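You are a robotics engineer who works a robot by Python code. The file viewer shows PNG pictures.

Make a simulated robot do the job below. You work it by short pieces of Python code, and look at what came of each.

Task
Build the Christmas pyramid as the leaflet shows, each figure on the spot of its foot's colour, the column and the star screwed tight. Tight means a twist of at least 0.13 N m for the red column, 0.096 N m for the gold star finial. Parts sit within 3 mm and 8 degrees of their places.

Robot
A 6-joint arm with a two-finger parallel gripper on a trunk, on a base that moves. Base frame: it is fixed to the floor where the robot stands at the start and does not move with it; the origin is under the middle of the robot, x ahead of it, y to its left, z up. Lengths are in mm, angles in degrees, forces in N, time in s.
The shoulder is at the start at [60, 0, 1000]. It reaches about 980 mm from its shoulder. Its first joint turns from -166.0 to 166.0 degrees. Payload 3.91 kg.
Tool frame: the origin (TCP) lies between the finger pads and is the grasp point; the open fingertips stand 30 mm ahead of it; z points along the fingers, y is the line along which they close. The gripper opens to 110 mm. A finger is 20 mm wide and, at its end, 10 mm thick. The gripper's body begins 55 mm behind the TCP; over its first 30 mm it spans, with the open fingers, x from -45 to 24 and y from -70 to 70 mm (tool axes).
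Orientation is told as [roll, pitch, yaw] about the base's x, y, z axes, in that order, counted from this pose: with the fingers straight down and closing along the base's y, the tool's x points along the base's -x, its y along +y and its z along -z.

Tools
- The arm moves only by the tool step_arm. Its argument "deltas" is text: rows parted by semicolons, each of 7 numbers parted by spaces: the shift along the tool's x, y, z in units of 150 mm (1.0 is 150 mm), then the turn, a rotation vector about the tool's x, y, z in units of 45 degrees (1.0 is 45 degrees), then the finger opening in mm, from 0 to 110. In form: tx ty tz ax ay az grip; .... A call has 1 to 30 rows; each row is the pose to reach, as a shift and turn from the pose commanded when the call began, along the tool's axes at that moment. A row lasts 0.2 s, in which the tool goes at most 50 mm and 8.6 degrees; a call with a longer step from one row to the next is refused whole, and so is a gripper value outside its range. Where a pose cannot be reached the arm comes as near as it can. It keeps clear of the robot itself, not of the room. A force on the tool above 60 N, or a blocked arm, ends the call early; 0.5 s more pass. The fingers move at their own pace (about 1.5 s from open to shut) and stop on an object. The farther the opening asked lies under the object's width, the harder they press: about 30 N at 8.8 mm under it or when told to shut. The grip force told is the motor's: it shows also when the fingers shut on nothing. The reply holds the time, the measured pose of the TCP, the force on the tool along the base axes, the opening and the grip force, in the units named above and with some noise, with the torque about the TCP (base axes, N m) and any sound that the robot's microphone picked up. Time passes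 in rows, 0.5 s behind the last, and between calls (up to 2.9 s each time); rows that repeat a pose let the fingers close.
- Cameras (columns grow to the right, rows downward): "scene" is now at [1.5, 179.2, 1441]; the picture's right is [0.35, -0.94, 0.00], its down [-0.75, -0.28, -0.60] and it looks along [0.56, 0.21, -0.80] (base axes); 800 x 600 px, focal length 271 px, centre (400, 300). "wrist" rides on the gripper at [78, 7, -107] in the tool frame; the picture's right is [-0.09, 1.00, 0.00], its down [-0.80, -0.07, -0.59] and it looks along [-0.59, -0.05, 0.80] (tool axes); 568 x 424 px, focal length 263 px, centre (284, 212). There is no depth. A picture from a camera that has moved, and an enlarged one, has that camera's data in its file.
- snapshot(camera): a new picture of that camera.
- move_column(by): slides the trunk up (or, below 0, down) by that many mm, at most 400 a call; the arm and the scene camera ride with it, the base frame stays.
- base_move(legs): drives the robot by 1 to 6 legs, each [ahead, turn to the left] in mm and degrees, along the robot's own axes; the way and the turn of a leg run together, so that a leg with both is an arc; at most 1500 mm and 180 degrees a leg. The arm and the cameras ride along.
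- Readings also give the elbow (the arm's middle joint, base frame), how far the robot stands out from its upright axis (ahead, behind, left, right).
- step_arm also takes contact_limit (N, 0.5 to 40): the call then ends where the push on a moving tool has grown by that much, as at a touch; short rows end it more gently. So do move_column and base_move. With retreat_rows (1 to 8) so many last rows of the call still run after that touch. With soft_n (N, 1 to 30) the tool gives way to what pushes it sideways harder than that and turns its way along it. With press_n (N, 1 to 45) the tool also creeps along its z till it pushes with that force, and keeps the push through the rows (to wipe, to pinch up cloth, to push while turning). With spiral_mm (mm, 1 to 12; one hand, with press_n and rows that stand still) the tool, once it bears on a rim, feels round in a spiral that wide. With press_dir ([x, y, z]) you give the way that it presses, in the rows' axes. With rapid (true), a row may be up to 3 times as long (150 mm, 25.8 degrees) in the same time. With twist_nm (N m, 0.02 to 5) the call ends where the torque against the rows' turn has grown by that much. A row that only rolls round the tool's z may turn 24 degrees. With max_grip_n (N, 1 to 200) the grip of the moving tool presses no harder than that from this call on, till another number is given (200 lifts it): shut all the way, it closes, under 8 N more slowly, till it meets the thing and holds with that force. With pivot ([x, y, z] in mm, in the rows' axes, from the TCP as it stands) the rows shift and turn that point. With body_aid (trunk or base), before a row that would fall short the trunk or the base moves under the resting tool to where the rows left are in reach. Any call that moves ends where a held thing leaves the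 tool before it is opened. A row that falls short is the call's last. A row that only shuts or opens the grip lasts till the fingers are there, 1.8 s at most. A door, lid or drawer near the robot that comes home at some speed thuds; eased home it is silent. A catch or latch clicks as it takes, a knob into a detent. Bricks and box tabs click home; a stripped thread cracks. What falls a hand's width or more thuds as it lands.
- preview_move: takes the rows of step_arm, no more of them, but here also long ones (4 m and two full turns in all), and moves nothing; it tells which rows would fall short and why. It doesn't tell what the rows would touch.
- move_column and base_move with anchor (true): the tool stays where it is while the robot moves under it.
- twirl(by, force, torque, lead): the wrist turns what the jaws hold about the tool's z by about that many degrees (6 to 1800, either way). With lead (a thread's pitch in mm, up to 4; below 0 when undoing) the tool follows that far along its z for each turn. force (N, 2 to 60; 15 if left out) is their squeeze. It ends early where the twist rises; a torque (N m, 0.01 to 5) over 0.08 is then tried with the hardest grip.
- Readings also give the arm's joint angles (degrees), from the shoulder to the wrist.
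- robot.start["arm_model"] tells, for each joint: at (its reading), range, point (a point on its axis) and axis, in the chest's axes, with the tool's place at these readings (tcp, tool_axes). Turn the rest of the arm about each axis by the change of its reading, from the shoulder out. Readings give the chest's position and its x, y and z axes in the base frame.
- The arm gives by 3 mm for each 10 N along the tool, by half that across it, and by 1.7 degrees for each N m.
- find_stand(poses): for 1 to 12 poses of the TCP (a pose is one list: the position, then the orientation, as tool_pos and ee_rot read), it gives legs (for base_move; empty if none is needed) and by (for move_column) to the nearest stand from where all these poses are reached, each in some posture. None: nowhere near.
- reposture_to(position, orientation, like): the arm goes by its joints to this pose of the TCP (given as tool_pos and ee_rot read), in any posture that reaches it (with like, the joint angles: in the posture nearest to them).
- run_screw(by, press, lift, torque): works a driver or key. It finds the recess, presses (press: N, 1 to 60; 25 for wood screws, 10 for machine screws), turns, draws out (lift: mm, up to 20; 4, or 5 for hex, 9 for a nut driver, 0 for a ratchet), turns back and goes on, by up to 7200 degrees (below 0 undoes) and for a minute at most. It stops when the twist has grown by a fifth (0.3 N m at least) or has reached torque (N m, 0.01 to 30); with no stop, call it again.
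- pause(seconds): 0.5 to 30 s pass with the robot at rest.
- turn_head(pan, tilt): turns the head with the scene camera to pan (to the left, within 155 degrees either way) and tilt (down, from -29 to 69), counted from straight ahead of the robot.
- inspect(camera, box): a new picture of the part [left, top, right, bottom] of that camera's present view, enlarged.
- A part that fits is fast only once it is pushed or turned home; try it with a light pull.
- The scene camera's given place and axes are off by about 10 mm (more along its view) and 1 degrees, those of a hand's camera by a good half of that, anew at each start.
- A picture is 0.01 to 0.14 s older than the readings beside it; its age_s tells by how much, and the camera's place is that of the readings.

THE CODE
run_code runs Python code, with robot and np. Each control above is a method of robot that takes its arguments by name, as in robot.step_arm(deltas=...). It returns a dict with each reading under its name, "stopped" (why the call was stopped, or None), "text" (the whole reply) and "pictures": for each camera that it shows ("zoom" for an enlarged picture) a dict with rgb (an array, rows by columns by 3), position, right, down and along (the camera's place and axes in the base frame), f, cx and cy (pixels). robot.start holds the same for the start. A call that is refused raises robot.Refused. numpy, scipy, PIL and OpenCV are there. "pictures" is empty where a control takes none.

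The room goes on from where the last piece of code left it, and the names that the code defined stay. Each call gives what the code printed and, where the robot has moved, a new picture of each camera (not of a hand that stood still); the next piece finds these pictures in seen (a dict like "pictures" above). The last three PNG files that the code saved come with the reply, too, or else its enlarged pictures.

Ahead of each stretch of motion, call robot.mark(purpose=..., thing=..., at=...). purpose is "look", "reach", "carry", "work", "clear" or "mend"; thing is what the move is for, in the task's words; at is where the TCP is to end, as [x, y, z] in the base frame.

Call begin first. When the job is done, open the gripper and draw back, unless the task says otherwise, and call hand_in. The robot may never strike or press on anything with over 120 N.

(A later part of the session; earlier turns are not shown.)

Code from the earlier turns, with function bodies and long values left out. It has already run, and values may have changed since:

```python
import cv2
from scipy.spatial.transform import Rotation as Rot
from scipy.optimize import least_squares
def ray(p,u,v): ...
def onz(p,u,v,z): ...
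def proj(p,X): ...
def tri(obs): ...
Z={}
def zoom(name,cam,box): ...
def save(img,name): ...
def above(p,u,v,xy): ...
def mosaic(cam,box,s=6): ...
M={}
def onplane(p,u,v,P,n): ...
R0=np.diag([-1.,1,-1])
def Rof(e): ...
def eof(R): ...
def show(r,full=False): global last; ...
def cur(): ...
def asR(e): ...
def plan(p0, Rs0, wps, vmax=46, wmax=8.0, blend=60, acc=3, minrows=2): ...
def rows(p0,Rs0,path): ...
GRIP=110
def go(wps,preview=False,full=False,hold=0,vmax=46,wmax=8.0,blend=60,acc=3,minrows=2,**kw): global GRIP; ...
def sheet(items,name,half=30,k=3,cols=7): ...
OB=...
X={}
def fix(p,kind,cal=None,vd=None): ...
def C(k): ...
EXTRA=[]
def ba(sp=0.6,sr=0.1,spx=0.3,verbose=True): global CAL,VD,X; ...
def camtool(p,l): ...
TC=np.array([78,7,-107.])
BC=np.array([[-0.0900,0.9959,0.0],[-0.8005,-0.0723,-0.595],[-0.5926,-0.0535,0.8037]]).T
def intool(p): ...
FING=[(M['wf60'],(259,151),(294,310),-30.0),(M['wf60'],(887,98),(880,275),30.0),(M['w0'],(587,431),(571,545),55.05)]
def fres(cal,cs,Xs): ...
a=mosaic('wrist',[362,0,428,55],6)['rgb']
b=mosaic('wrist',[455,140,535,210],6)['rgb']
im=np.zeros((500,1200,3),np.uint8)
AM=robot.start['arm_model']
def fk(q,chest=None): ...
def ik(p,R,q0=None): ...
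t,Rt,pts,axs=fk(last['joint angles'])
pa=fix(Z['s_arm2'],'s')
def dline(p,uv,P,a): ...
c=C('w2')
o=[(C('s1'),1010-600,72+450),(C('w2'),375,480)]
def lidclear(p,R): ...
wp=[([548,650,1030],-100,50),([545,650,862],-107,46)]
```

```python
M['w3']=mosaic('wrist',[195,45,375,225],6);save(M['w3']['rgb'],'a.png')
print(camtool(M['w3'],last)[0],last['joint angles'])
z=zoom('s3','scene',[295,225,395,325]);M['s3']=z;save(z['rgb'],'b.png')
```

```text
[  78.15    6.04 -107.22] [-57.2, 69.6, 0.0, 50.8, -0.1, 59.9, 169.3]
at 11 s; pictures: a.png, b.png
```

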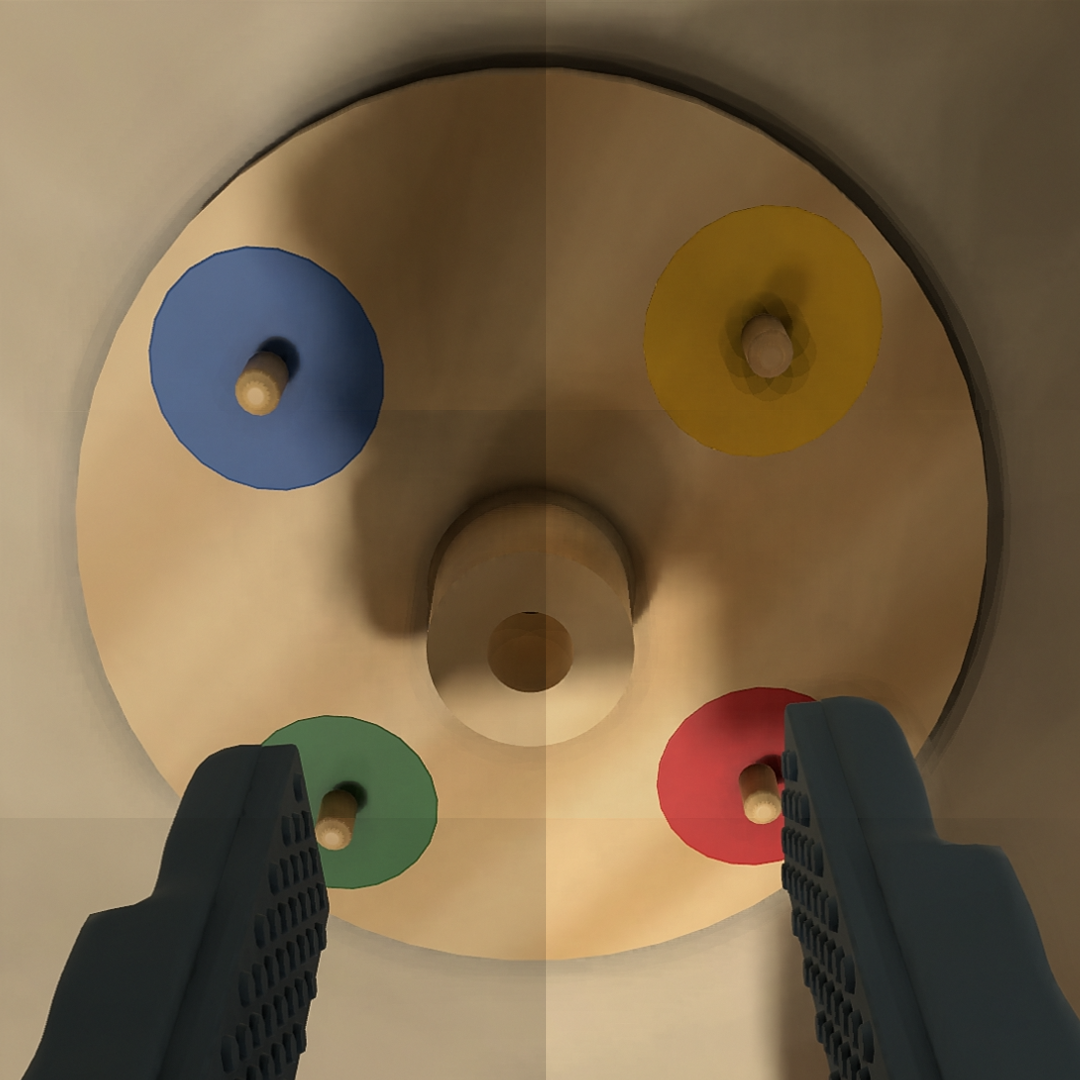

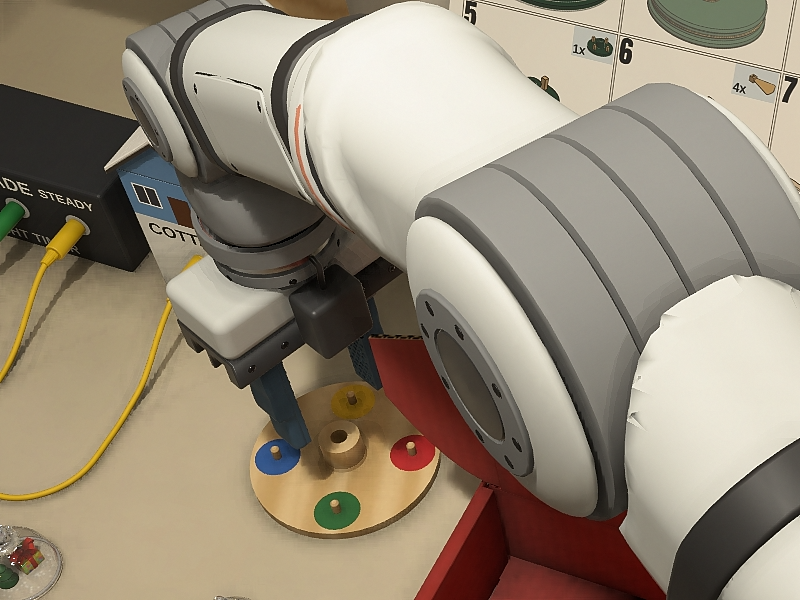

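```python
from scipy.ndimage import map_coordinates,gaussian_filter,gaussian_filter1d
def prep(p):
    if 'lab' not in p: p['lab']=gaussian_filter(cv2.cvtColor(p['rgb'],cv2.COLOR_RGB2LAB).astype(np.float32),(1.0,1.0,0))
    return p['lab']
def samp(p,uv):
    L=prep(p);return np.stack([map_coordinates(L[...,c],[uv[...,1]-.5,uv[...,0]-.5],order=1,mode='nearest') for c in range(3)],-1)
def fitc(p,c,z,r,search=(2.0,1.0,0.6),arc=(0,360),fixr=False,wl=0.6,n=120):
    c=np.array(c[:2],float);th=np.radians(np.linspace(arc[0],arc[1],n,endpoint=False));U=np.c_[np.cos(th),np.sin(th)]
    for s in search:
        d=np.linspace(-s,s,61)
        P=c+U[:,None,:]*(r+d)[None,:,None];P=np.concatenate([P,np.full(P.shape[:2]+(1,),z)],-1)
        g=np.linalg.norm(np.gradient(samp(p,proj(p,P))*[wl,1,1],axis=1),axis=-1)
        g=gaussian_filter1d(g,1.0,axis=1);i=g[:,2:-2].argmax(1)+2;w=g[np.arange(n),i];w=np.sqrt(np.minimum(w/np.median(w),1.0))
        E=c+U*(r+d[i])[:,None]
        f=lambda x:w*(np.linalg.norm(E-x[:2],axis=1)-(r if fixr else x[2]))
        sol=least_squares(f,np.r_[c,r],loss='cauchy',f_scale=0.12*max(s,1));c=sol.x[:2];r=r if fixr else sol.x[2]
    e=np.abs(np.linalg.norm(E-c,axis=1)-r)
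    return np.r_[c,z],r,float((e<0.2).mean())
def circ(c,r,n=72):
    th=np.linspace(0,2*np.pi,n+1);return np.asarray(c)+r*np.c_[np.cos(th),np.sin(th),0*th]
def overlay(p,curves,name=None,crop=None,k=1,col=(0,255,255)):
    im=p['rgb'].copy()
    if k!=1: im=cv2.resize(im,None,fx=k,fy=k,interpolation=cv2.INTER_CUBIC)
    for cv in curves:
        uv=(proj(p,np.atleast_2d(cv))*k-0.5)
        for a in uv: cv2.circle(im,tuple(np.round(a*16).astype(int).tolist()),14,col,-1,cv2.LINE_AA,4)
    if crop is not None: im=im[int(crop[1]*k):int(crop[3]*k),int(crop[0]*k):int(crop[2]*k)]
    if name: save(im,name)
    return im
c3=C('w3');spots={}
for n,uv in dict(B=(267,368),Y=(764,331),G=(340,802),R=(752,776)).items():
    a=onz(c3,*uv,783);a,r_,q=fitc(c3,a,783,12.5);spots[n]=a;OB['sp'+n]={'w3':tuple(proj(c3,a))};print(n,a,r_,q)
    for k in ('s0','s1','s3'):
        ck=C(k);b,r2,q2=fitc(ck,a,783,r_,search=(4,2,1.2),wl=0.2);print('   ',k,b,round(r2,2),q2)
        if q2>0.4: OB['sp'+n][k]=tuple(proj(ck,b))
a,r_,q=fitc(c3,onz(c3,531,652,803),803,4.3);print('hole',a,r_,q);OB['dh']['w3']=tuple(proj(c3,a));OB['dh']['s3']=(338,436)
print('boss',fitc(c3,a,803,11,arc=(170,340)))
print('disc',fitc(c3,a,783,54))
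FING.append((M['w3'],(297,745),(329,912),-23.25));FING.append((M['w3'],(786,705),(783,880),23.25))
ba(verbose=False)
for n in ('dh','spB','spY','spG','spR','b1','wash'):print(n,X[n])
```

```text
B [527.31 687.11 783.  ] 13.347596573802713 1.0
    s0 [528.65 687.   783.  ] 13.28 0.8083333333333333
    s1 [528.36 686.75 783.  ] 13.28 0.8666666666666667
    s3 [528.83 687.11 783.  ] 13.25 0.725
Y [580.92 669.83 783.  ] 13.356654278638535 1.0
    s0 [582.32 669.46 783.  ] 13.35 0.575
    s1 [581.9  669.13 783.  ] 13.33 0.825
    s3 [582.55 669.52 783.  ] 13.33 0.6833333333333333
G [510.14 633.61 783.  ] 13.327253657477955 0.7416666666666667
    s0 [511.13 633.47 783.  ] 13.25 0.85
    s1 [510.85 633.28 783.  ] 13.25 0.8583333333333333
    s3 [511.38 633.63 783.  ] 13.27 0.9
R [563.69 616.34 783.  ] 13.343626898998886 0.7666666666666667
    s0 [564.68 615.91 783.  ] 13.28 0.7666666666666667
    s1 [564.26 615.7  783.  ] 13.22 0.7416666666666667
    s3 [564.8  616.08 783.  ] 13.22 0.6916666666666667
hole [545.84 652.53 803.  ] 4.892259417865073 0.9833333333333333
boss (array([545.84, 652.51, 803.  ]), np.float64(11.765602854816224), 0.975)
disc (array([545.57, 651.84, 783.  ]), np.float64(55.624305338063074), 0.725)
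w [-0.44  1.13  0.48  0.31 -0.24 -0.26] +- [0.42 0.63 0.93 0.21 0.12 0.15]
s [-7.12 -1.53  8.17 -0.57 -0.74  0.55] +- [3.4  3.01 1.85 0.21 0.2  0.18]
cost 21.412474187215434 134
dh [545.56 651.65 800.72]
spB [527.37 687.09 782.78]
spY [581.03 669.73 782.5 ]
spG [510.14 633.52 782.63]
spR [563.74 616.12 782.41]
b1 [602.88 322.82 803.89]
wash [701.     0.28 804.42]
at 11 s; pictures: none, as the robot has not moved
```

```python
U_,_,V_=np.linalg.svd(BC);BC=U_@V_
def toolof(p):
    B=np.array([p['right'],p['down'],p['along']],float).T;U,_,Vt=np.linalg.svd(B);R=U@Vt@BC.T
    return np.array(p['position'])-R@TC,R
def cur():
    return toolof(robot.snapshot(camera='wrist')['pictures']['wrist'])
def Cn(k): return fix(M[k],k[0])
def where():
    p,R=cur();print('cam-derived',p,eof(R));return p,R
def grip(w,n=1,**kw):
    global GRIP
    r=robot.step_arm(deltas='; '.join(['0 0 0 0 0 0 %.1f'%w]*n),**kw);GRIP=w;return show(r)
c3=Cn('w3');a,r_,q=fitc(c3,[545.6,651.7],800.8,4.9);print(a,r_,q);where()
robot.mark(purpose='reach',thing='disc with the coloured spots',at=[a[0],a[1],815.5])
r=go([([a[0],a[1],815.5],-107,34)],vmax=14);where()
r=grip(10);where()
M['w4']=mosaic('wrist',[160,40,420,260],4);save(M['w4']['rgb'],'a.png')
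```

```text
[545.49 651.8  800.8 ] 4.95006800770342 0.9833333333333333
cam-derived [546.15 648.78 863.05] [   0.06   -0.11 -106.92]
t 12.3 pos [544.5, 654.4, 815.7] rot [-0.1, -0.1, -107.0] F [-0.7, 0.0, 1.4] T [0.01, 0.0, -0.01] w 39.3 gf 0.1 stopped None
cam-derived [546.24 653.57 815.79] [  -0.11   -0.13 -107.  ]
t 12.9 pos [545.1, 653.5, 815.7] rot [-0.1, -0.1, -107.0] F [0.7, -0.6, 0.8] T [-0.04, 0.02, 0.02] w 22.7 gf 30.4 stopped None
cam-derived [545.75 652.12 815.41] [  -0.04   -0.08 -106.95]
at 13 s; pictures: scene, wrist, a.png
```

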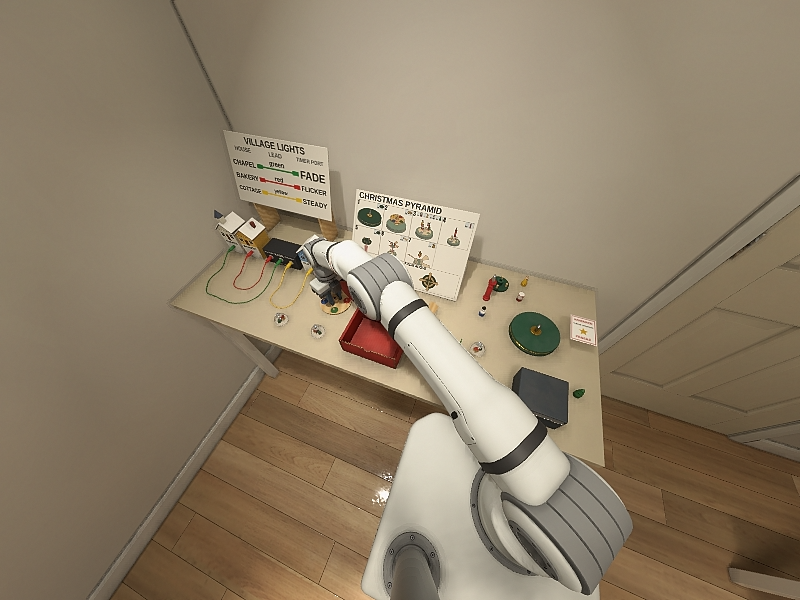

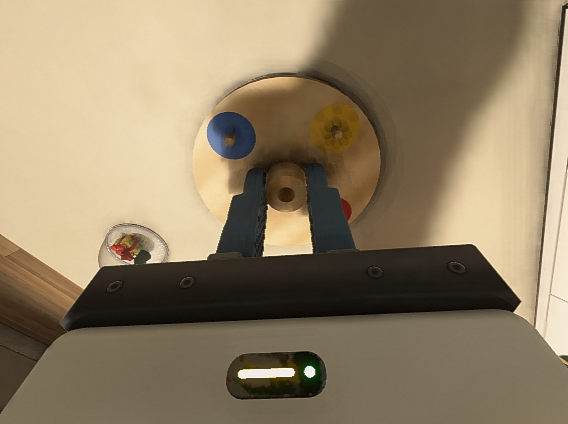

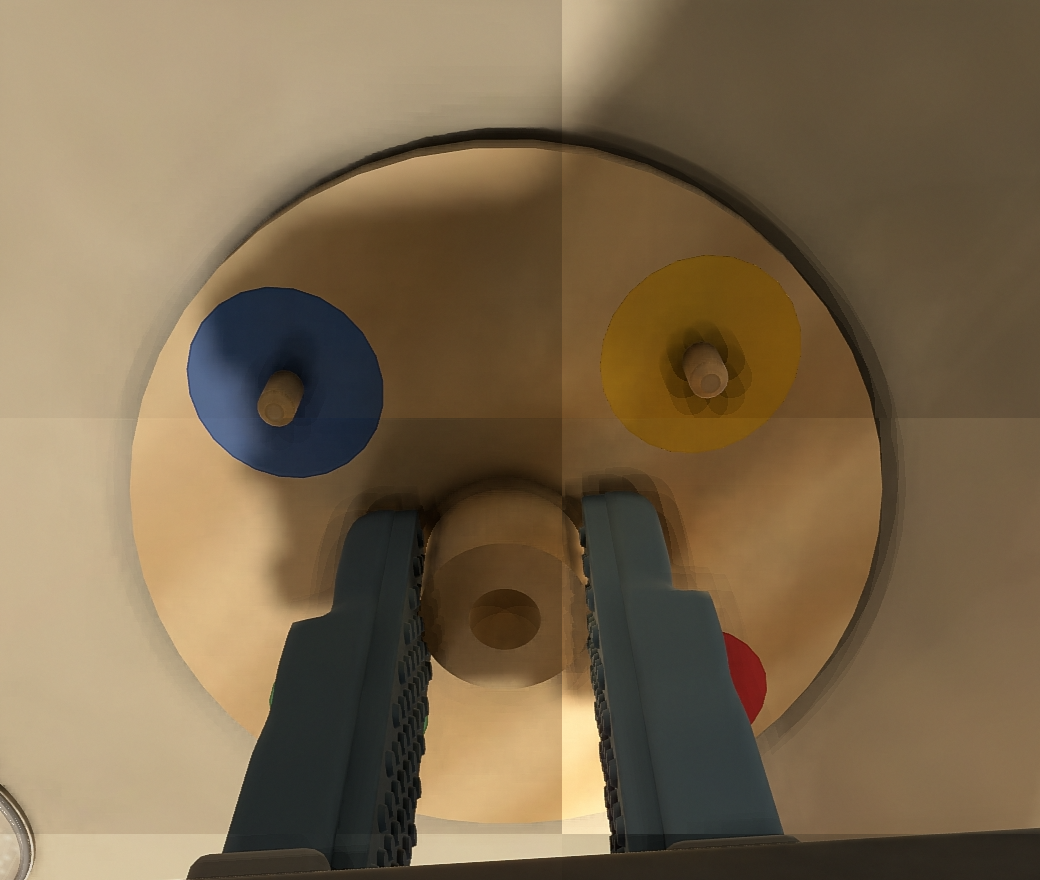

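```python
def toolcam(p):
    # camera in a tool-fixed frame with z up (x=-tool x, y=tool y), origin TCP
    q=intool(p);
    for k in ('position','right','down','along'): q[k]=R0@q[k]
    return q
q=toolcam(M['w4'])
for zz in (-33.5,-32.5):
    a,ra,qa=fitc(q,onz(q,285,382,zz),zz,13.35);b,rb,qb=fitc(q,onz(q,701,353,zz),zz,13.35);h,rh,qh=fitc(q,onz(q,505,619,zz+18.2),zz+18.2,4.95,search=(1,.6))
    print(zz,a,ra,qa,b,rb,qb,np.linalg.norm(a-b),'hole',h,rh,qh,'rim',fitc(q,h,zz,55.7,search=(.8,.5)))
print('ref dist',np.linalg.norm(X['spB']-X['spY']))
im=np.hstack([cv2.resize(M['s0']['rgb'][500:640,1570:1680],None,fx=3,fy=3,interpolation=cv2.INTER_CUBIC),cv2.resize(M['s1']['rgb'][540:680,1350:1460],None,fx=3,fy=3,interpolation=cv2.INTER_CUBIC),cv2.resize(M['w1']['rgb'][810:915,410:490],None,fx=4,fy=4,interpolation=cv2.INTER_CUBIC)])
im2=np.hstack([cv2.resize(M['s0']['rgb'][680:820,1345:1455],None,fx=3,fy=3,interpolation=cv2.INTER_CUBIC),cv2.resize(M['s1']['rgb'][720:860,1100:1210],None,fx=3,fy=3,interpolation=cv2.INTER_CUBIC),cv2.resize(M['w1']['rgb'][530:635,650:730],None,fx=4,fy=4,interpolation=cv2.INTER_CUBIC)])
save(np.vstack([im,im2]),'a.png')
```

```text
-33.5 [-27.69 -27.78 -33.5 ] 13.405176284279843 1.0 [-26.66  28.8  -33.5 ] 13.41957349490948 1.0 56.586879344820844 hole [  0.96   0.02 -15.3 ] 4.948596068897268 0.925 rim (array([  0.94,   0.05, -33.5 ]), np.float64(55.83622010397046), 0.7666666666666667)
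-32.5 [-28.04 -27.53 -32.5 ] 13.309886701355323 1.0 [-27.02  28.64 -32.5 ] 13.324168548580202 1.0 56.18567684488373 hole [  0.33   0.08 -14.3 ] 4.908502489960777 0.9333333333333333 rim (array([  0.39,   0.1 , -32.5 ]), np.float64(55.440521226565004), 0.7583333333333333)
ref dist 56.39352288647009
at 13 s; pictures: a.png
```

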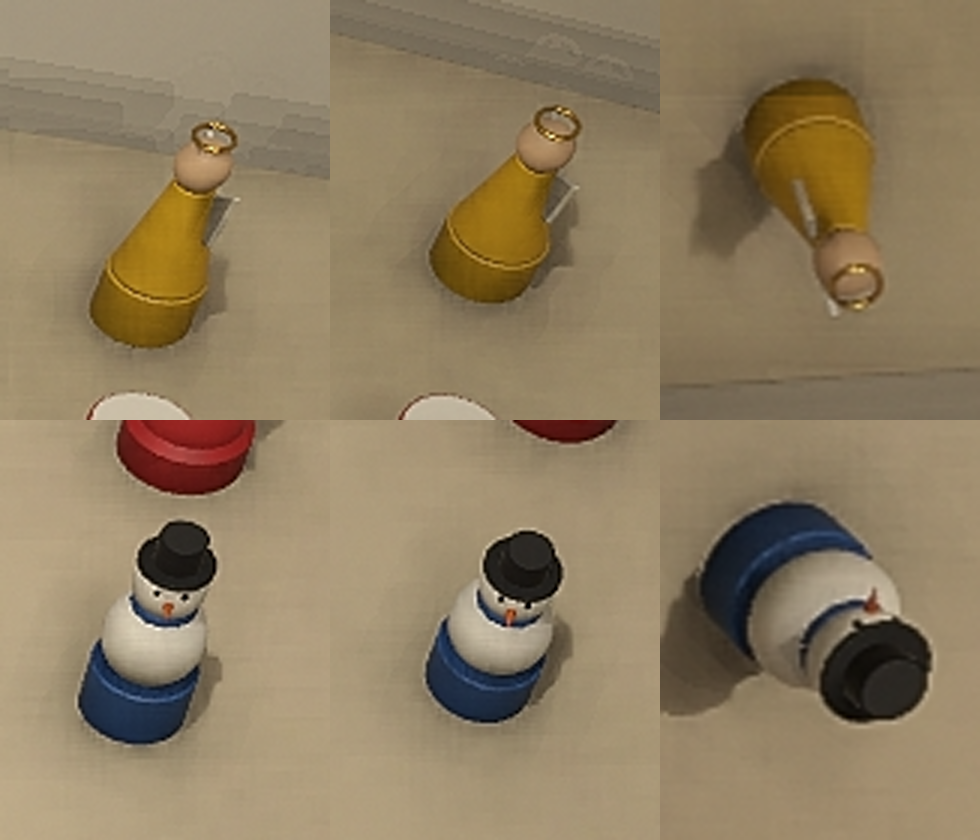

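```python
robot.mark(purpose='carry',thing='disc with the coloured spots',at=[701,0,843])
wp=[([547,657,880],-106),([552,660,1115],-95),([640,250,1115],-58),([700.5,0.5,960],-35),([700.5,0.5,890],-35)]
pth=go(wp,preview=True,blend=[30,90,110,40])
print(np.array([np.r_[p,eof(R)[2]] for p,R,g in pth]))
r=go(wp,blend=[30,90,110,40]);where()
M['w5']=mosaic('wrist',[130,0,440,250],4);save(M['w5']['rgb'],'a.png')
z=zoom('s5','scene',[495,285,575,365]);M['s5']=z;save(z['rgb'],'b.png')
```

```text
25 rows every row is in reach
[[ 546.04  653.25  830.48 -106.73]
 [ 546.63  655.48  860.63 -106.28]
 [ 547.55  657.32  905.93 -104.79]
 [ 548.52  657.91  951.27 -102.66]
 [ 549.48  658.49  996.61 -100.54]
 [ 550.63  658.21 1041.93  -98.38]
 [ 554.63  644.33 1084.39  -95.7 ]
 [ 562.87  608.79 1109.91  -90.83]
 [ 572.4   564.95 1115.    -86.42]
 [ 581.92  520.61 1115.    -82.42]
 [ 591.44  476.26 1115.    -78.42]
 [ 600.95  431.92 1115.    -74.42]
 [ 610.47  387.58 1115.    -70.42]
 [ 620.    343.24 1114.74  -66.41]
 [ 629.65  299.14 1110.63  -62.32]
 [ 639.36  255.85 1101.31  -58.18]
 [ 648.99  214.01 1086.8   -54.55]
 [ 658.42  174.14 1067.39  -51.  ]
 [ 667.59  136.2  1044.3   -47.51]
 [ 676.74   98.47 1020.86  -44.03]
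 [ 685.89   60.74  997.42  -40.55]
 [ 694.93   23.47  973.26  -37.03]
 [ 700.31    1.27  935.31  -35.  ]
 [ 700.5     0.5   905.12  -35.  ]
 [ 700.5     0.5   890.    -35.  ]]
t 18.4 pos [700.8, 1.4, 889.5] rot [-0.1, 0.0, -35.2] F [-0.3, -0.2, -0.6] T [-0.01, 0.01, 0.0] w 22.3 gf 29.7 stopped None
cam-derived [701.98   2.18 889.61] [  0.02   0.13 -35.02]
at 18 s; pictures: scene, wrist, a.png, b.png
```

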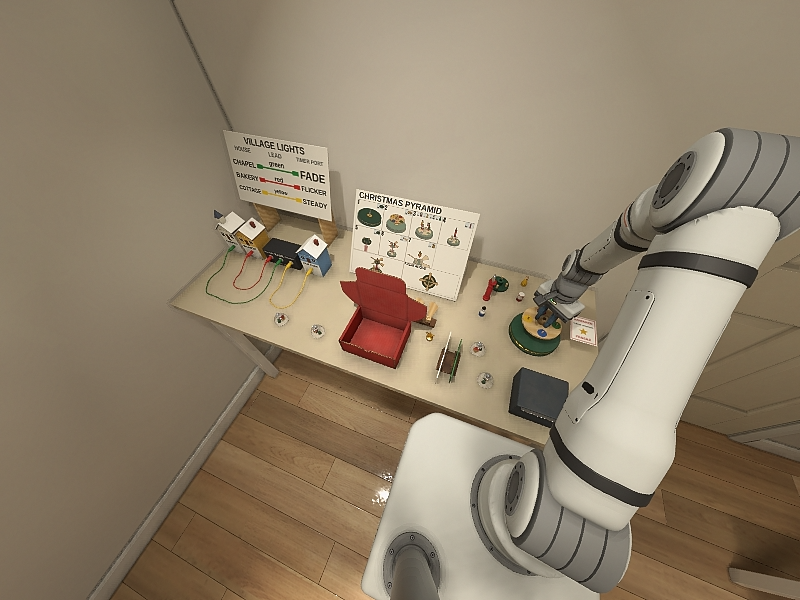

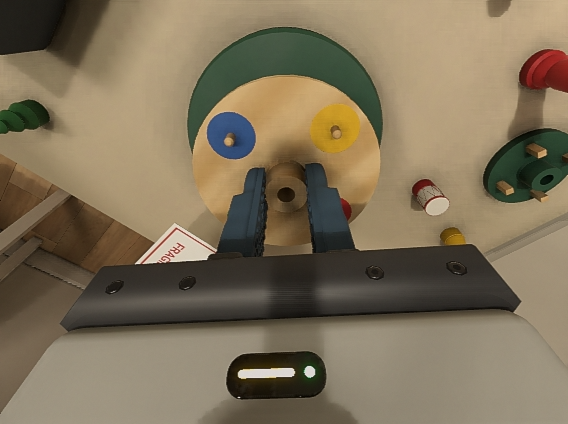

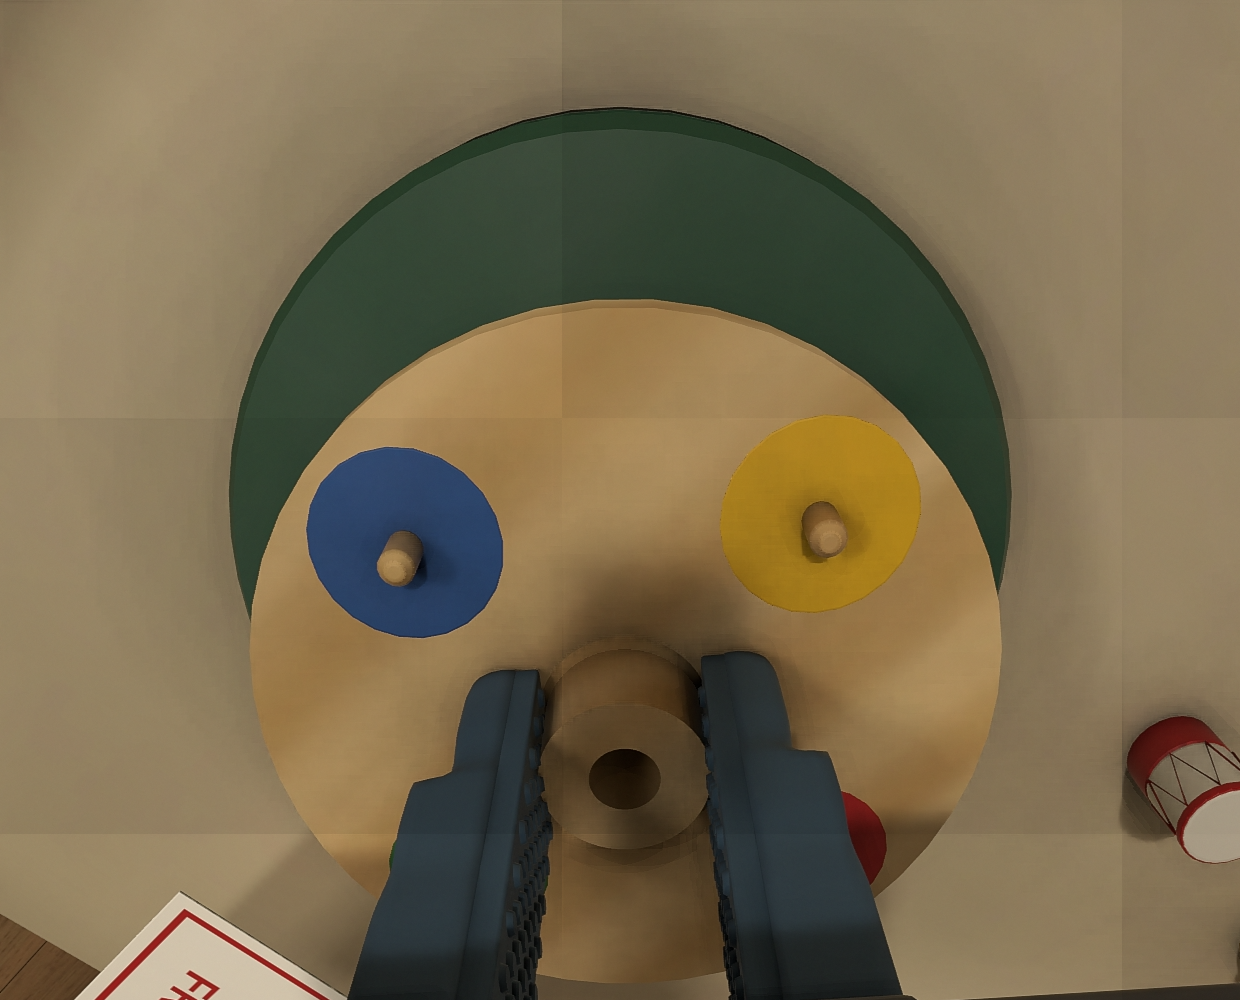

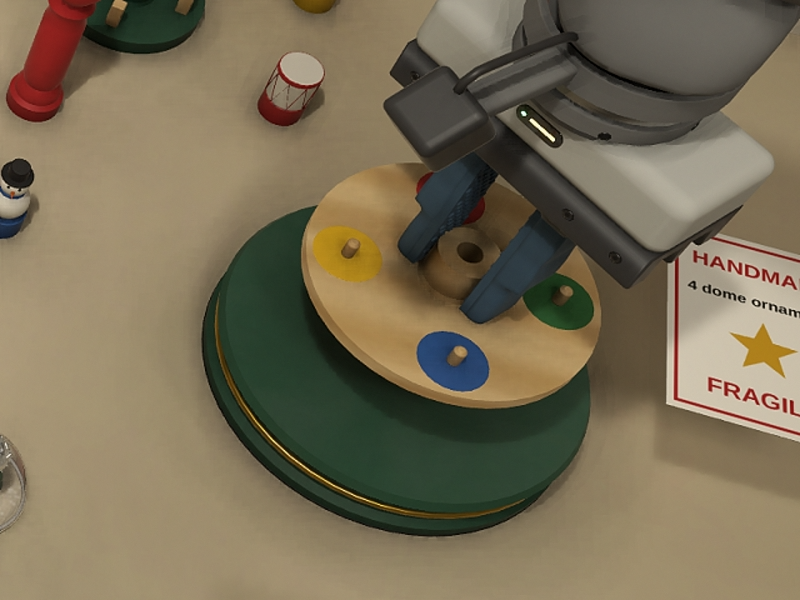

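```python
M['w5']=mosaic('wrist',[0,0,568,252],4)
c5=Cn('w5')
for k in ('w1','w0','s0','s1'):
    ck=C(k);print(k,'washer',fitc(ck,X['wash'],804.4,15,search=(3,1.5,.8)),'top',fitc(ck,X['wash'],803.6,74,search=(4,2,1),arc=(-60,60)))
for zz in (802.5,803.5,804.5):
    print(zz,fitc(c5,[701,0],zz,73.5,search=(2,1,.6),arc=(65,225),wl=1.5),fitc(c5,[701,0],zz-2.5,76,search=(2,1,.6),arc=(50,240)))
q=toolcam(M['w5']);zz=-33
a,ra,qa=fitc(q,[-27.8,-27.6],zz,13.35);b,rb,qb=fitc(q,[-26.8,28.7],zz,13.35);h,rh,qh=fitc(q,[0.6,0],zz+18.2,4.95,search=(1,.6));print(a,ra,b,rb,h,rh)
save(np.hstack([M['w5']['rgb'][150:1008,1600:],M['w5']['rgb'][:858,:330]]),'a.png')
```

```text
w1 washer (array([701.15,   0.37, 804.4 ]), np.float64(15.815168595945494), 0.75) top (array([699.38,  -0.58, 803.6 ]), np.float64(74.14352211144465), 0.675)
w0 washer (array([701.84,   0.53, 804.4 ]), np.float64(15.829762723669633), 0.65) top (array([699.12,  -0.04, 803.6 ]), np.float64(73.85344660675487), 0.4166666666666667)
s0 washer (array([700.72,   0.29, 804.4 ]), np.float64(15.781979935627735), 0.5833333333333334) top (array([699.43,   0.58, 803.6 ]), np.float64(72.76497327222157), 0.7416666666666667)
s1 washer (array([700.55,   0.22, 804.4 ]), np.float64(15.764552436983035), 0.6) top (array([699.24,   0.63, 803.6 ]), np.float64(73.12135849212795), 0.6833333333333333)
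802.5 (array([701.73,   1.21, 802.5 ]), np.float64(73.6903749929073), 0.775) (array([702.4 ,  -1.41, 800.  ]), np.float64(76.5207297138792), 0.575)
803.5 (array([701.42,   1.47, 803.5 ]), np.float64(73.31079204772024), 0.775) (array([702.1 ,  -1.17, 801.  ]), np.float64(76.15046505075935), 0.5916666666666667)
804.5 (array([701.12,   1.73, 804.5 ]), np.float64(72.93160412833383), 0.775) (array([701.8,  -0.9, 802. ]), np.float64(75.76221483141113), 0.6)
[-27.87 -27.68 -33.  ] 13.357990195378543 [-26.88  28.68 -33.  ] 13.357014969533811 [  0.62   0.03 -14.8 ] 4.924239158422815
at 18 s; pictures: a.png
```

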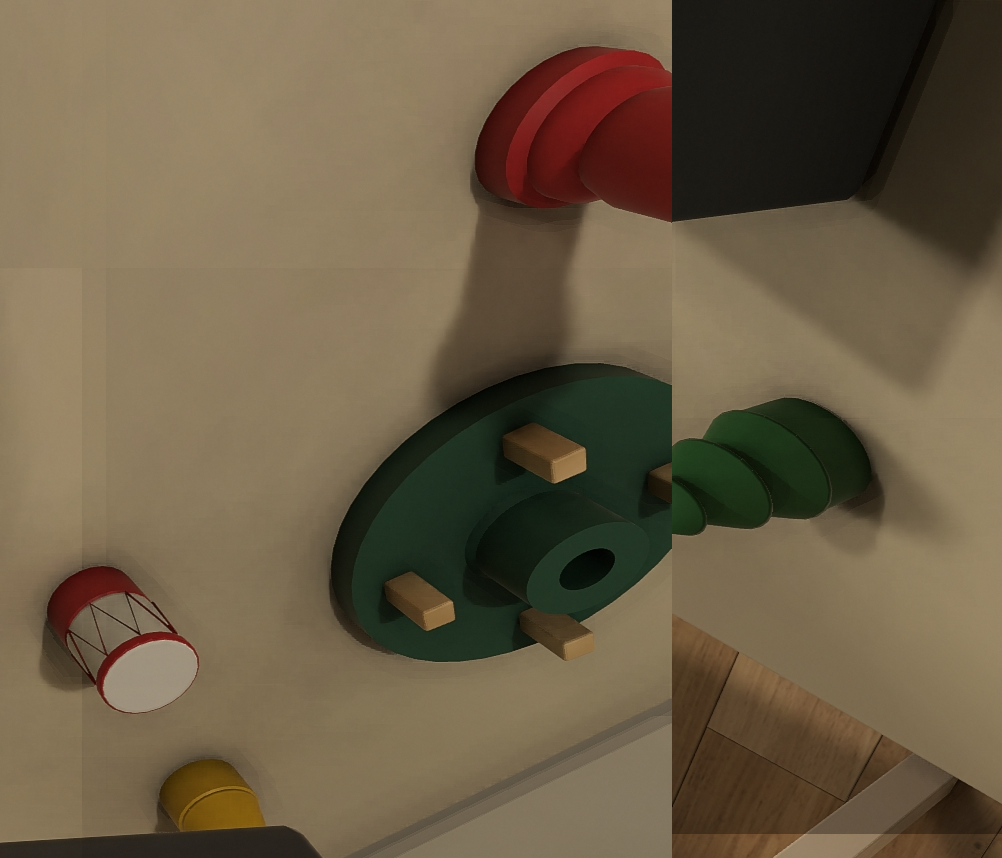

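```python
def addc(n,views,c,z,r,search=(3,1.5,.8),minq=0.35,**kw):
    for k in views:
        ck=C(k);b,r2,q2=fitc(ck,c,z,r,search=search,**kw);print(n,k,b,round(r2,2),round(q2,2))
        if q2>minq: OB.setdefault(n,{})[k]=tuple(proj(ck,b))
tp,tR=toolof(M['w5']);Rz=tR@R0
for n,c in (('hB',[-27.87,-27.68,-33]),('hY',[-26.88,28.68,-33])):
    P=tp+Rz@np.array(c);addc(n,['w5','s5'],P,P[2],13.35,wl=0.2)
P=tp+Rz@np.array([.62,.03,-14.8]);addc('hH',['w5','s5'],P,P[2],4.93,search=(2,1))
addc('wash',['w0','w1','s0','s1'],X['wash'],804.4,15.8)
addc('drum',['w1','w5','s0','s1','s5'],X['drum'],807.8,10.3,search=(2,1))
a=onz(C('w5'),2187,719,803);print(a)
addc('hubh',['w5','s0','s1'],a,803,5,search=(2.5,1))
OB['c4']['w5']=(181+520,892)
OB['c2']['s5']=(667,405)
del OB['c4']['w5'];OB['c2']['w5']=(181+520,892);print(onz(C('w5'),701,892,852))
```

```text
hB w5 [663.21  -4.44 856.67] 13.35 1.0
hB s5 [660.46  -4.03 856.67] 13.32 0.9
hY w5 [696.36  41.16 856.69] 13.35 1.0
hY s5 [693.54  41.51 856.69] 13.38 0.91
hH w5 [702.48   1.88 874.81] 4.92 1.0
hH s5 [699.59   2.24 874.81] 4.88 0.96
wash w0 [701.84   0.53 804.4 ] 15.83 0.63
wash w1 [701.15   0.37 804.4 ] 15.82 0.76
wash s0 [700.72   0.3  804.4 ] 15.78 0.59
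wash s1 [700.55   0.22 804.4 ] 15.77 0.59
drum w1 [826.43  68.23 807.8 ] 9.51 0.79
drum w5 [827.86  68.33 807.8 ] 10.78 0.56
drum s0 [826.16  67.76 807.8 ] 9.53 0.63
drum s1 [825.84  67.68 807.8 ] 9.49 0.74
drum s5 [826.31  67.67 807.8 ] 9.5 0.8
[865.26 148.96 803.  ]
hubh w5 [865.43 148.94 803.  ] 4.94 1.0
hubh s0 [861.53 148.27 803.  ] 4.82 0.78
hubh s1 [861.98 148.21 803.  ] 4.83 0.75
[681.27 -82.53 852.  ]
at 18 s; pictures: none, as the robot has not moved
```

```python
c=C('w5');b,r2,q2=fitc(c,[827.3,68.3],807.8,9.6,search=(1.2,.6));print(b,r2,q2);OB['drum']['w5']=tuple(proj(c,b))
OB['wash']['w5']=None;del OB['wash']['w5']
for k in ('w0','w1','s0','s1'): OB.setdefault('bt',{})[k]=OB['wash'][k]
del OB['bt']
ba(sp=0.8,verbose=True)
c=C('w5');print(fitc(c,[701,0],X['wash'][2]-1,73.3,search=(2,1,.6),arc=(65,225),wl=1.5))
```

```text
[827.74  68.33 807.8 ] 10.669080468689932 0.6166666666666667
w [-0.54  0.77  0.28  0.18 -0.2  -0.28] +- [0.41 0.5  0.9  0.15 0.12 0.14]
s [-5.69  0.01  7.72 -0.44 -0.8   0.44] +- [3.22 2.79 1.68 0.19 0.19 0.15]
cost 23.738964804094973 147
s0 [ 0.05  0.05  0.05  0.   -0.01 -0.  ]
s1 [-0.13 -0.   -0.04  0.01  0.01 -0.02]
s3 [-0.03 -0.01 -0.03 -0.    0.01  0.  ]
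s5 [ 0.1   0.01 -0.01 -0.   -0.    0.02]
w0 [ 0.22  0.02  0.01 -0.04 -0.03  0.03]
w1 [ 0.16 -0.28  0.1  -0.01  0.    0.01]
w2 [-0.07  0.27 -0.01  0.04 -0.01  0.  ]
w3 [ 0.18 -0.14  0.07 -0.01 -0.01 -0.  ]
w5 [-0.51  0.08 -0.15  0.    0.01 -0.04]
b1 [603.29 322.52 804.59] +- [0.81 1.   1.47] {}
b2 [599.14 372.07 804.4 ] +- [0.86 1.07 1.6 ] {}
b3 [594.77 421.98 804.5 ] +- [0.89 1.06 1.68] {}
rk1 [618.41 299.27 789.4 ] +- [0.82 0.99 1.51] {'s1': [-1.5, -0.2]}
wc [572.51 237.73 829.93] +- [0.75 1.   1.35] {'s0': [0.7, -1.5]}
hat [709.89 169.42 818.45] +- [1.44 0.97 2.01] {'w1': [1.5, 2.5], 's0': [0.7, 3.4], 's1': [0.9, 2.8]}
lf [734.14 376.26 821.63] +- [0.96 0.86 1.62] {'s0': [0.0, 1.9]}
pin [702.36   0.1  836.54] +- [1.18 0.82 1.71] {'s0': [0.0, 1.8]}
wash [701.66   0.29 805.75] +- [1.22 0.85 1.79] {}
c1 [ 685.94 -150.67  853.24] +- [1.41 0.87 1.95] {}
c2 [680.34 -81.63 852.89] +- [0.92 0.79 1.3 ] {}
lfc [723.57 274.32 790.26] +- [1.16 1.04 1.82] {}
gc [561.18 201.13 829.02] +- [0.74 1.   1.34] {}
drum [826.43  68.21 808.9 ] +- [1.69 0.78 2.05] {'s5': [-0.6, 1.6]}
hubh [863.83 148.51 803.93] +- [2.08 0.97 2.08] {}
colp [780.18 174.29 904.18] +- [5.48 0.95 4.67] {}
tip [ 557.48 -142.15  823.08] +- [1.47 0.96 2.29] {}
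ahead [902.32  66.61 815.74] +- [2.25 0.98 2.5 ] {}
c3 [ 774.14 -143.11  854.52] +- [1.89 1.05 2.4 ] {}
c4 [769.51 -74.53 852.17] +- [1.67 0.92 2.16] {}
dh [545.68 651.64 800.96] +- [0.9  0.99 1.73] {}
wing [523.62 581.51 948.25] +- [0.91 0.96 1.69] {}
wing2 [524.37 581.98 902.52] +- [0.95 1.01 1.75] {'s0': [3.4, 0.2], 's1': [2.5, -0.8]}
lidc [527.88 524.15 975.4 ] +- [0.82 0.94 1.52] {}
boxc [393.67 525.62 845.83] +- [1.08 1.23 1.54] {}
spB [527.48 687.02 783.01] +- [1.03 0.96 1.9 ] {}
spY [581.1  669.75 782.93] +- [0.89 0.95 2.01] {}
spG [510.25 633.4  782.84] +- [1.02 1.04 1.63] {}
spR [563.88 616.1  782.75] +- [0.87 1.03 1.68] {}
hB [662.61  -4.45 856.32] +- [0.89 1.06 2.36] {}
hY [696.05  41.18 855.75] +- [1.46 0.73 3.33] {}
hH [702.03   1.8  874.32] +- [1.9  1.51 3.61] {}
(array([700.48,   1.83, 804.75]), np.float64(72.80321680772585), 0.7666666666666667)
at 18 s; pictures: none, as the robot has not moved
```

```python
def edges(p,c,z,r,s=0.8,arc=(0,360),wl=1.0,n=120):
    c=np.array(c[:2],float);th=np.radians(np.linspace(arc[0],arc[1],n,endpoint=False));U=np.c_[np.cos(th),np.sin(th)]
    d=np.linspace(-s,s,61)
    P=c+U[:,None,:]*(r+d)[None,:,None];P=np.concatenate([P,np.full(P.shape[:2]+(1,),z)],-1);uv=proj(p,P)
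    g=np.linalg.norm(np.gradient(samp(p,uv)*[wl,1,1],axis=1),axis=-1)
    g=gaussian_filter1d(g,1.0,axis=1);i=g[:,2:-2].argmax(1)+2
    return uv[np.arange(n),i],d[i]
ims=[]
for k in ('w5','w1','s5','s1'):
    c=C(k);cv=[circ([701.7,0.3,804.8],73.0,90)]
    uv=proj(c,cv[0]);l,t=np.maximum(uv.min(0)-25,0).astype(int);r_,b=(uv.max(0)+25).astype(int)
    kk=760/(r_-l);im=overlay(c,cv,crop=(l,t,r_,b),k=kk);o=np.zeros((700,760,3),np.uint8);o[:min(700,im.shape[0]),:min(760,im.shape[1])]=im[:700,:760];ims.append(o)
save(np.vstack([np.hstack(ims[:2]),np.hstack(ims[2:])]),'a.png')
c=C('w5');uv,d=edges(c,[701.7,0.3],804.8,73.0,s=2.2,arc=(55,235),wl=1.5,n=36);print(d)
```

```text
[ 0.37  0.51  0.66  0.88  0.95  1.03  1.17  1.32  1.39  1.47  1.47  1.54  1.69  1.83  2.05  2.05 -0.37 -0.37 -0.44  2.05  1.83  1.54  1.39  1.17  1.03  0.95
  0.81  0.73  0.51  0.29  0.22  0.15 -0.07 -0.29 -0.44 -0.66]
at 18 s; pictures: a.png
```

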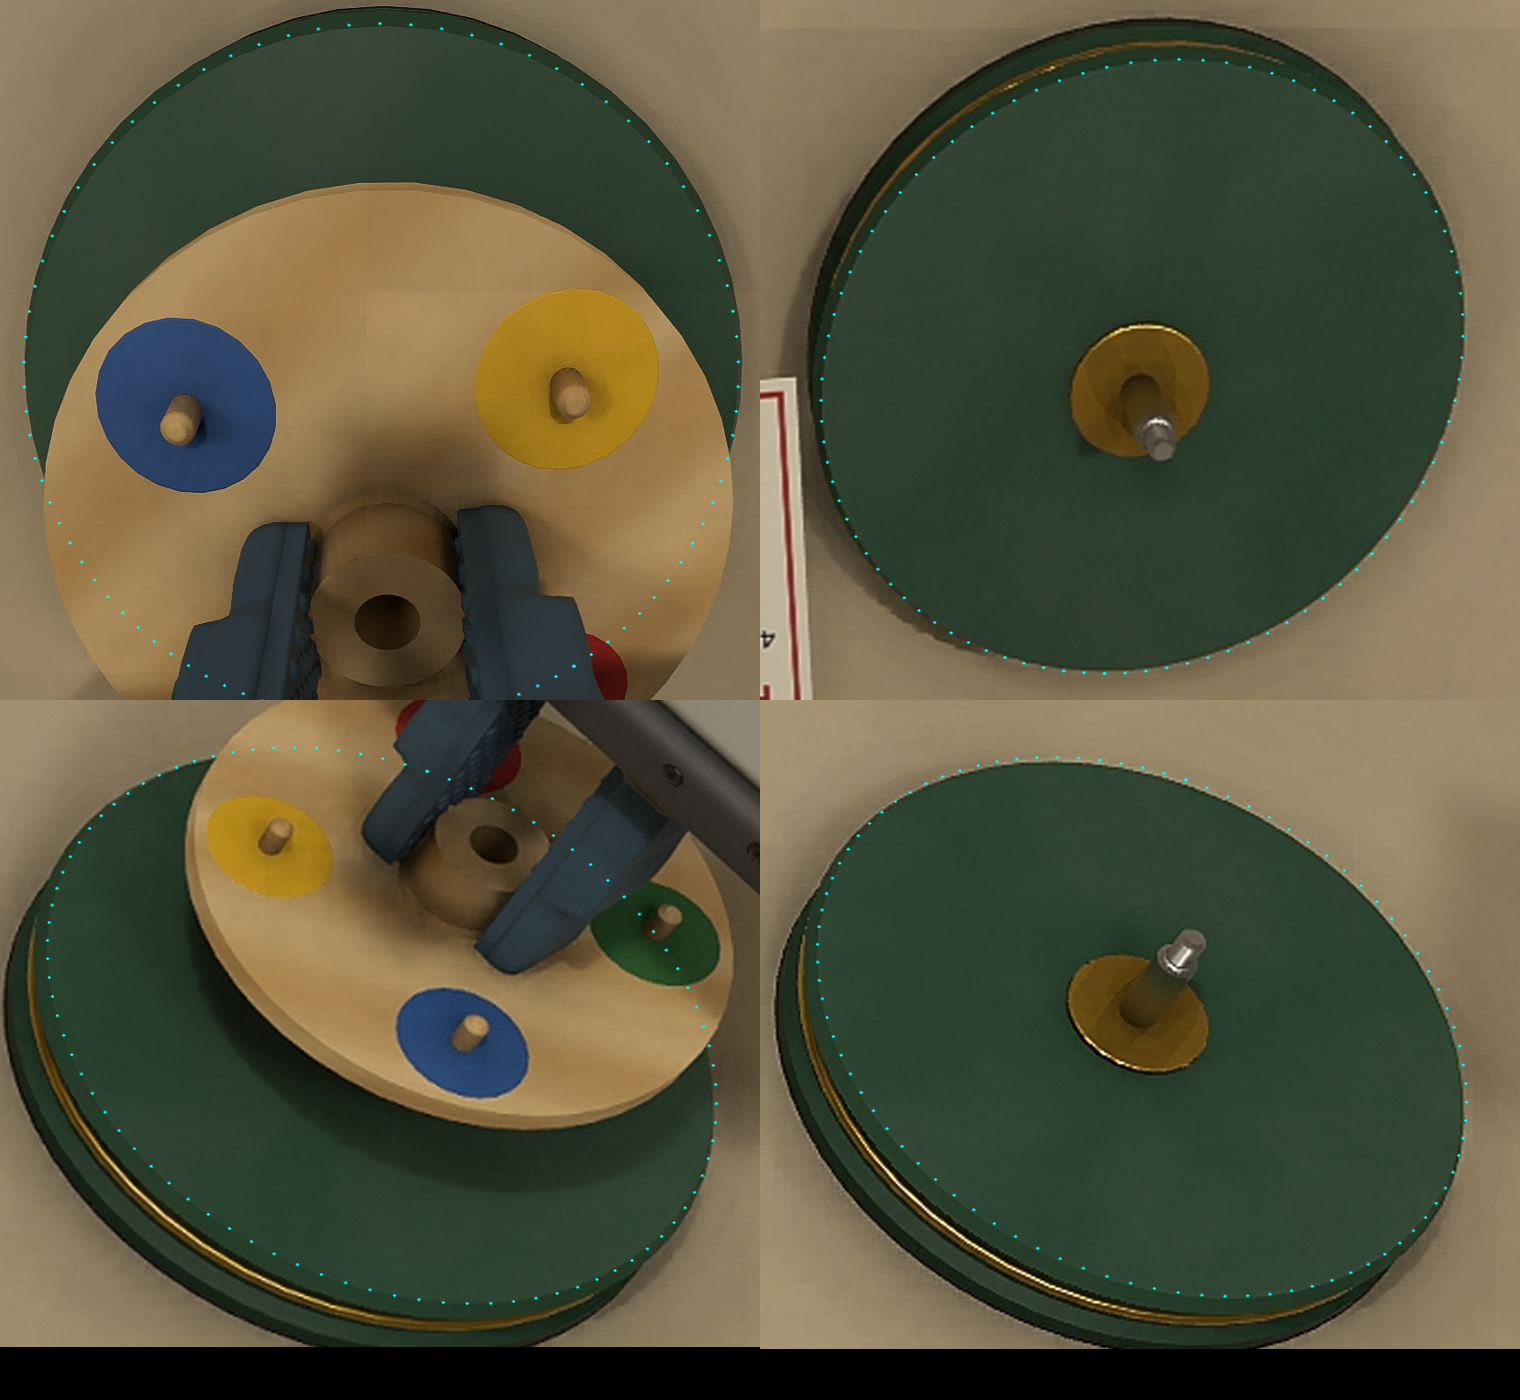

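```python
p,R=cur()
t=p+[0,-1.2,0]
r=go([([t[0],t[1],882],-35),([t[0],t[1],841.5],-35)],vmax=5,blend=3,acc=2,contact_limit=6,full=True);where()
```

```text
time_s: 21.3
tool_pos: [698.6, -0.8, 842.9]
ee_rot: [-0.1, 0.0, -35.2]
contact_force: [0.2, 0.1, 1.6]
torque: [-0.01, -0.04, -0.02]
gripper_width: 22.3
grip_force: 30.1
joint angles: [5.9, 45.4, 0.0, 111.1, -0.1, 23.5, 34.3]
elbow: [518.0, 2.5, 1373.9]
joints allow a turn about the tool's z of: [140.0, -200.0]
trunk travel left (down, up): [-544.0, 66.0]
robot x, y, heading: [145.6, 1.9, 4.8]
stands out: [605.0, 260.0, 268.0, 263.0]
chest position: [146.8, 3.1, 1119.7]
chest axes: [[0.9963, 0.086, -0.0001], [-0.086, 0.9963, -0.0001], [0.0001, 0.0001, 1.0]]
head pan, tilt: [20.5, 53.0]
stopped in row 11: the force on the tool changed by as much as was asked; the commanded pose now lies on the row's line, as far along as the tool got
cam-derived [700.61  -0.39 842.51] [ -0.1   -0.   -34.96]
at 21 s; pictures: scene, wrist
```

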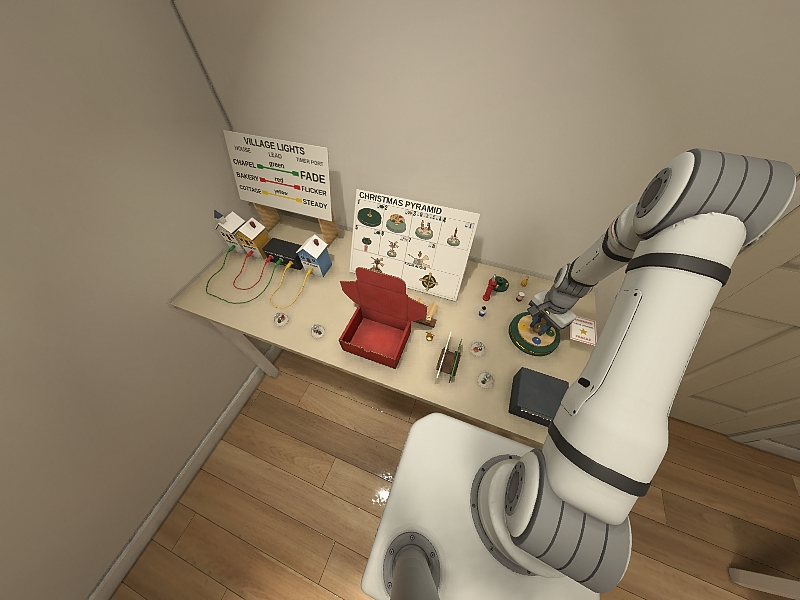

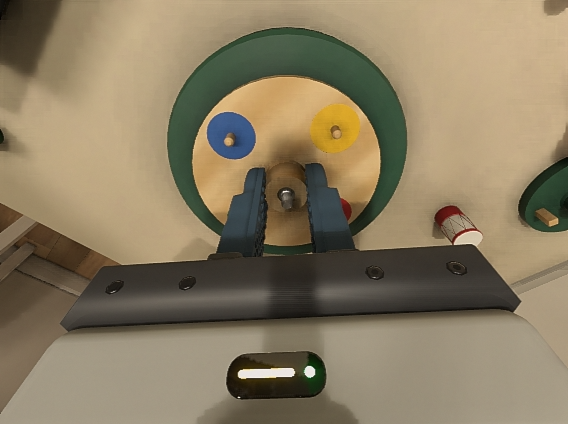

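```python
M['w6']=mosaic('wrist',[160,20,490,252],4);L6=last
robot.mark(purpose='clear',thing='disc with the coloured spots',at=[701,0,880])
grip(36)
robot.mark(purpose='reach',thing='drum figure',at=[826,68,809])
r=go([([701,0,890],-35,38),([826.5,68.2,882],-35,38),([826.5,68.2,852],-35,38)],blend=[22,25],vmax=36);where()
M['w7']=mosaic('wrist',[0,0,568,252],4);L7=last;save(M['w7']['rgb'][:,500:1900],'a.png');save(M['w6']['rgb'],'b.png')
```

```text
t 21.8 pos [698.5, -0.7, 842.9] rot [-0.1, 0.0, -35.2] F [-0.2, 0.6, 0.4] T [0.0, -0.03, 0.0] w 36.7 gf 0.0 stopped None
t 23.9 pos [825.8, 67.6, 853.4] rot [0.0, 0.0, -35.2] F [0.0, 1.0, 0.2] T [0.01, 0.01, -0.01] w 37.1 gf 0.1 stopped None
cam-derived [826.8   66.36 854.48] [ -0.11   0.03 -35.03]
at 24 s; pictures: scene, wrist, a.png, b.png
```

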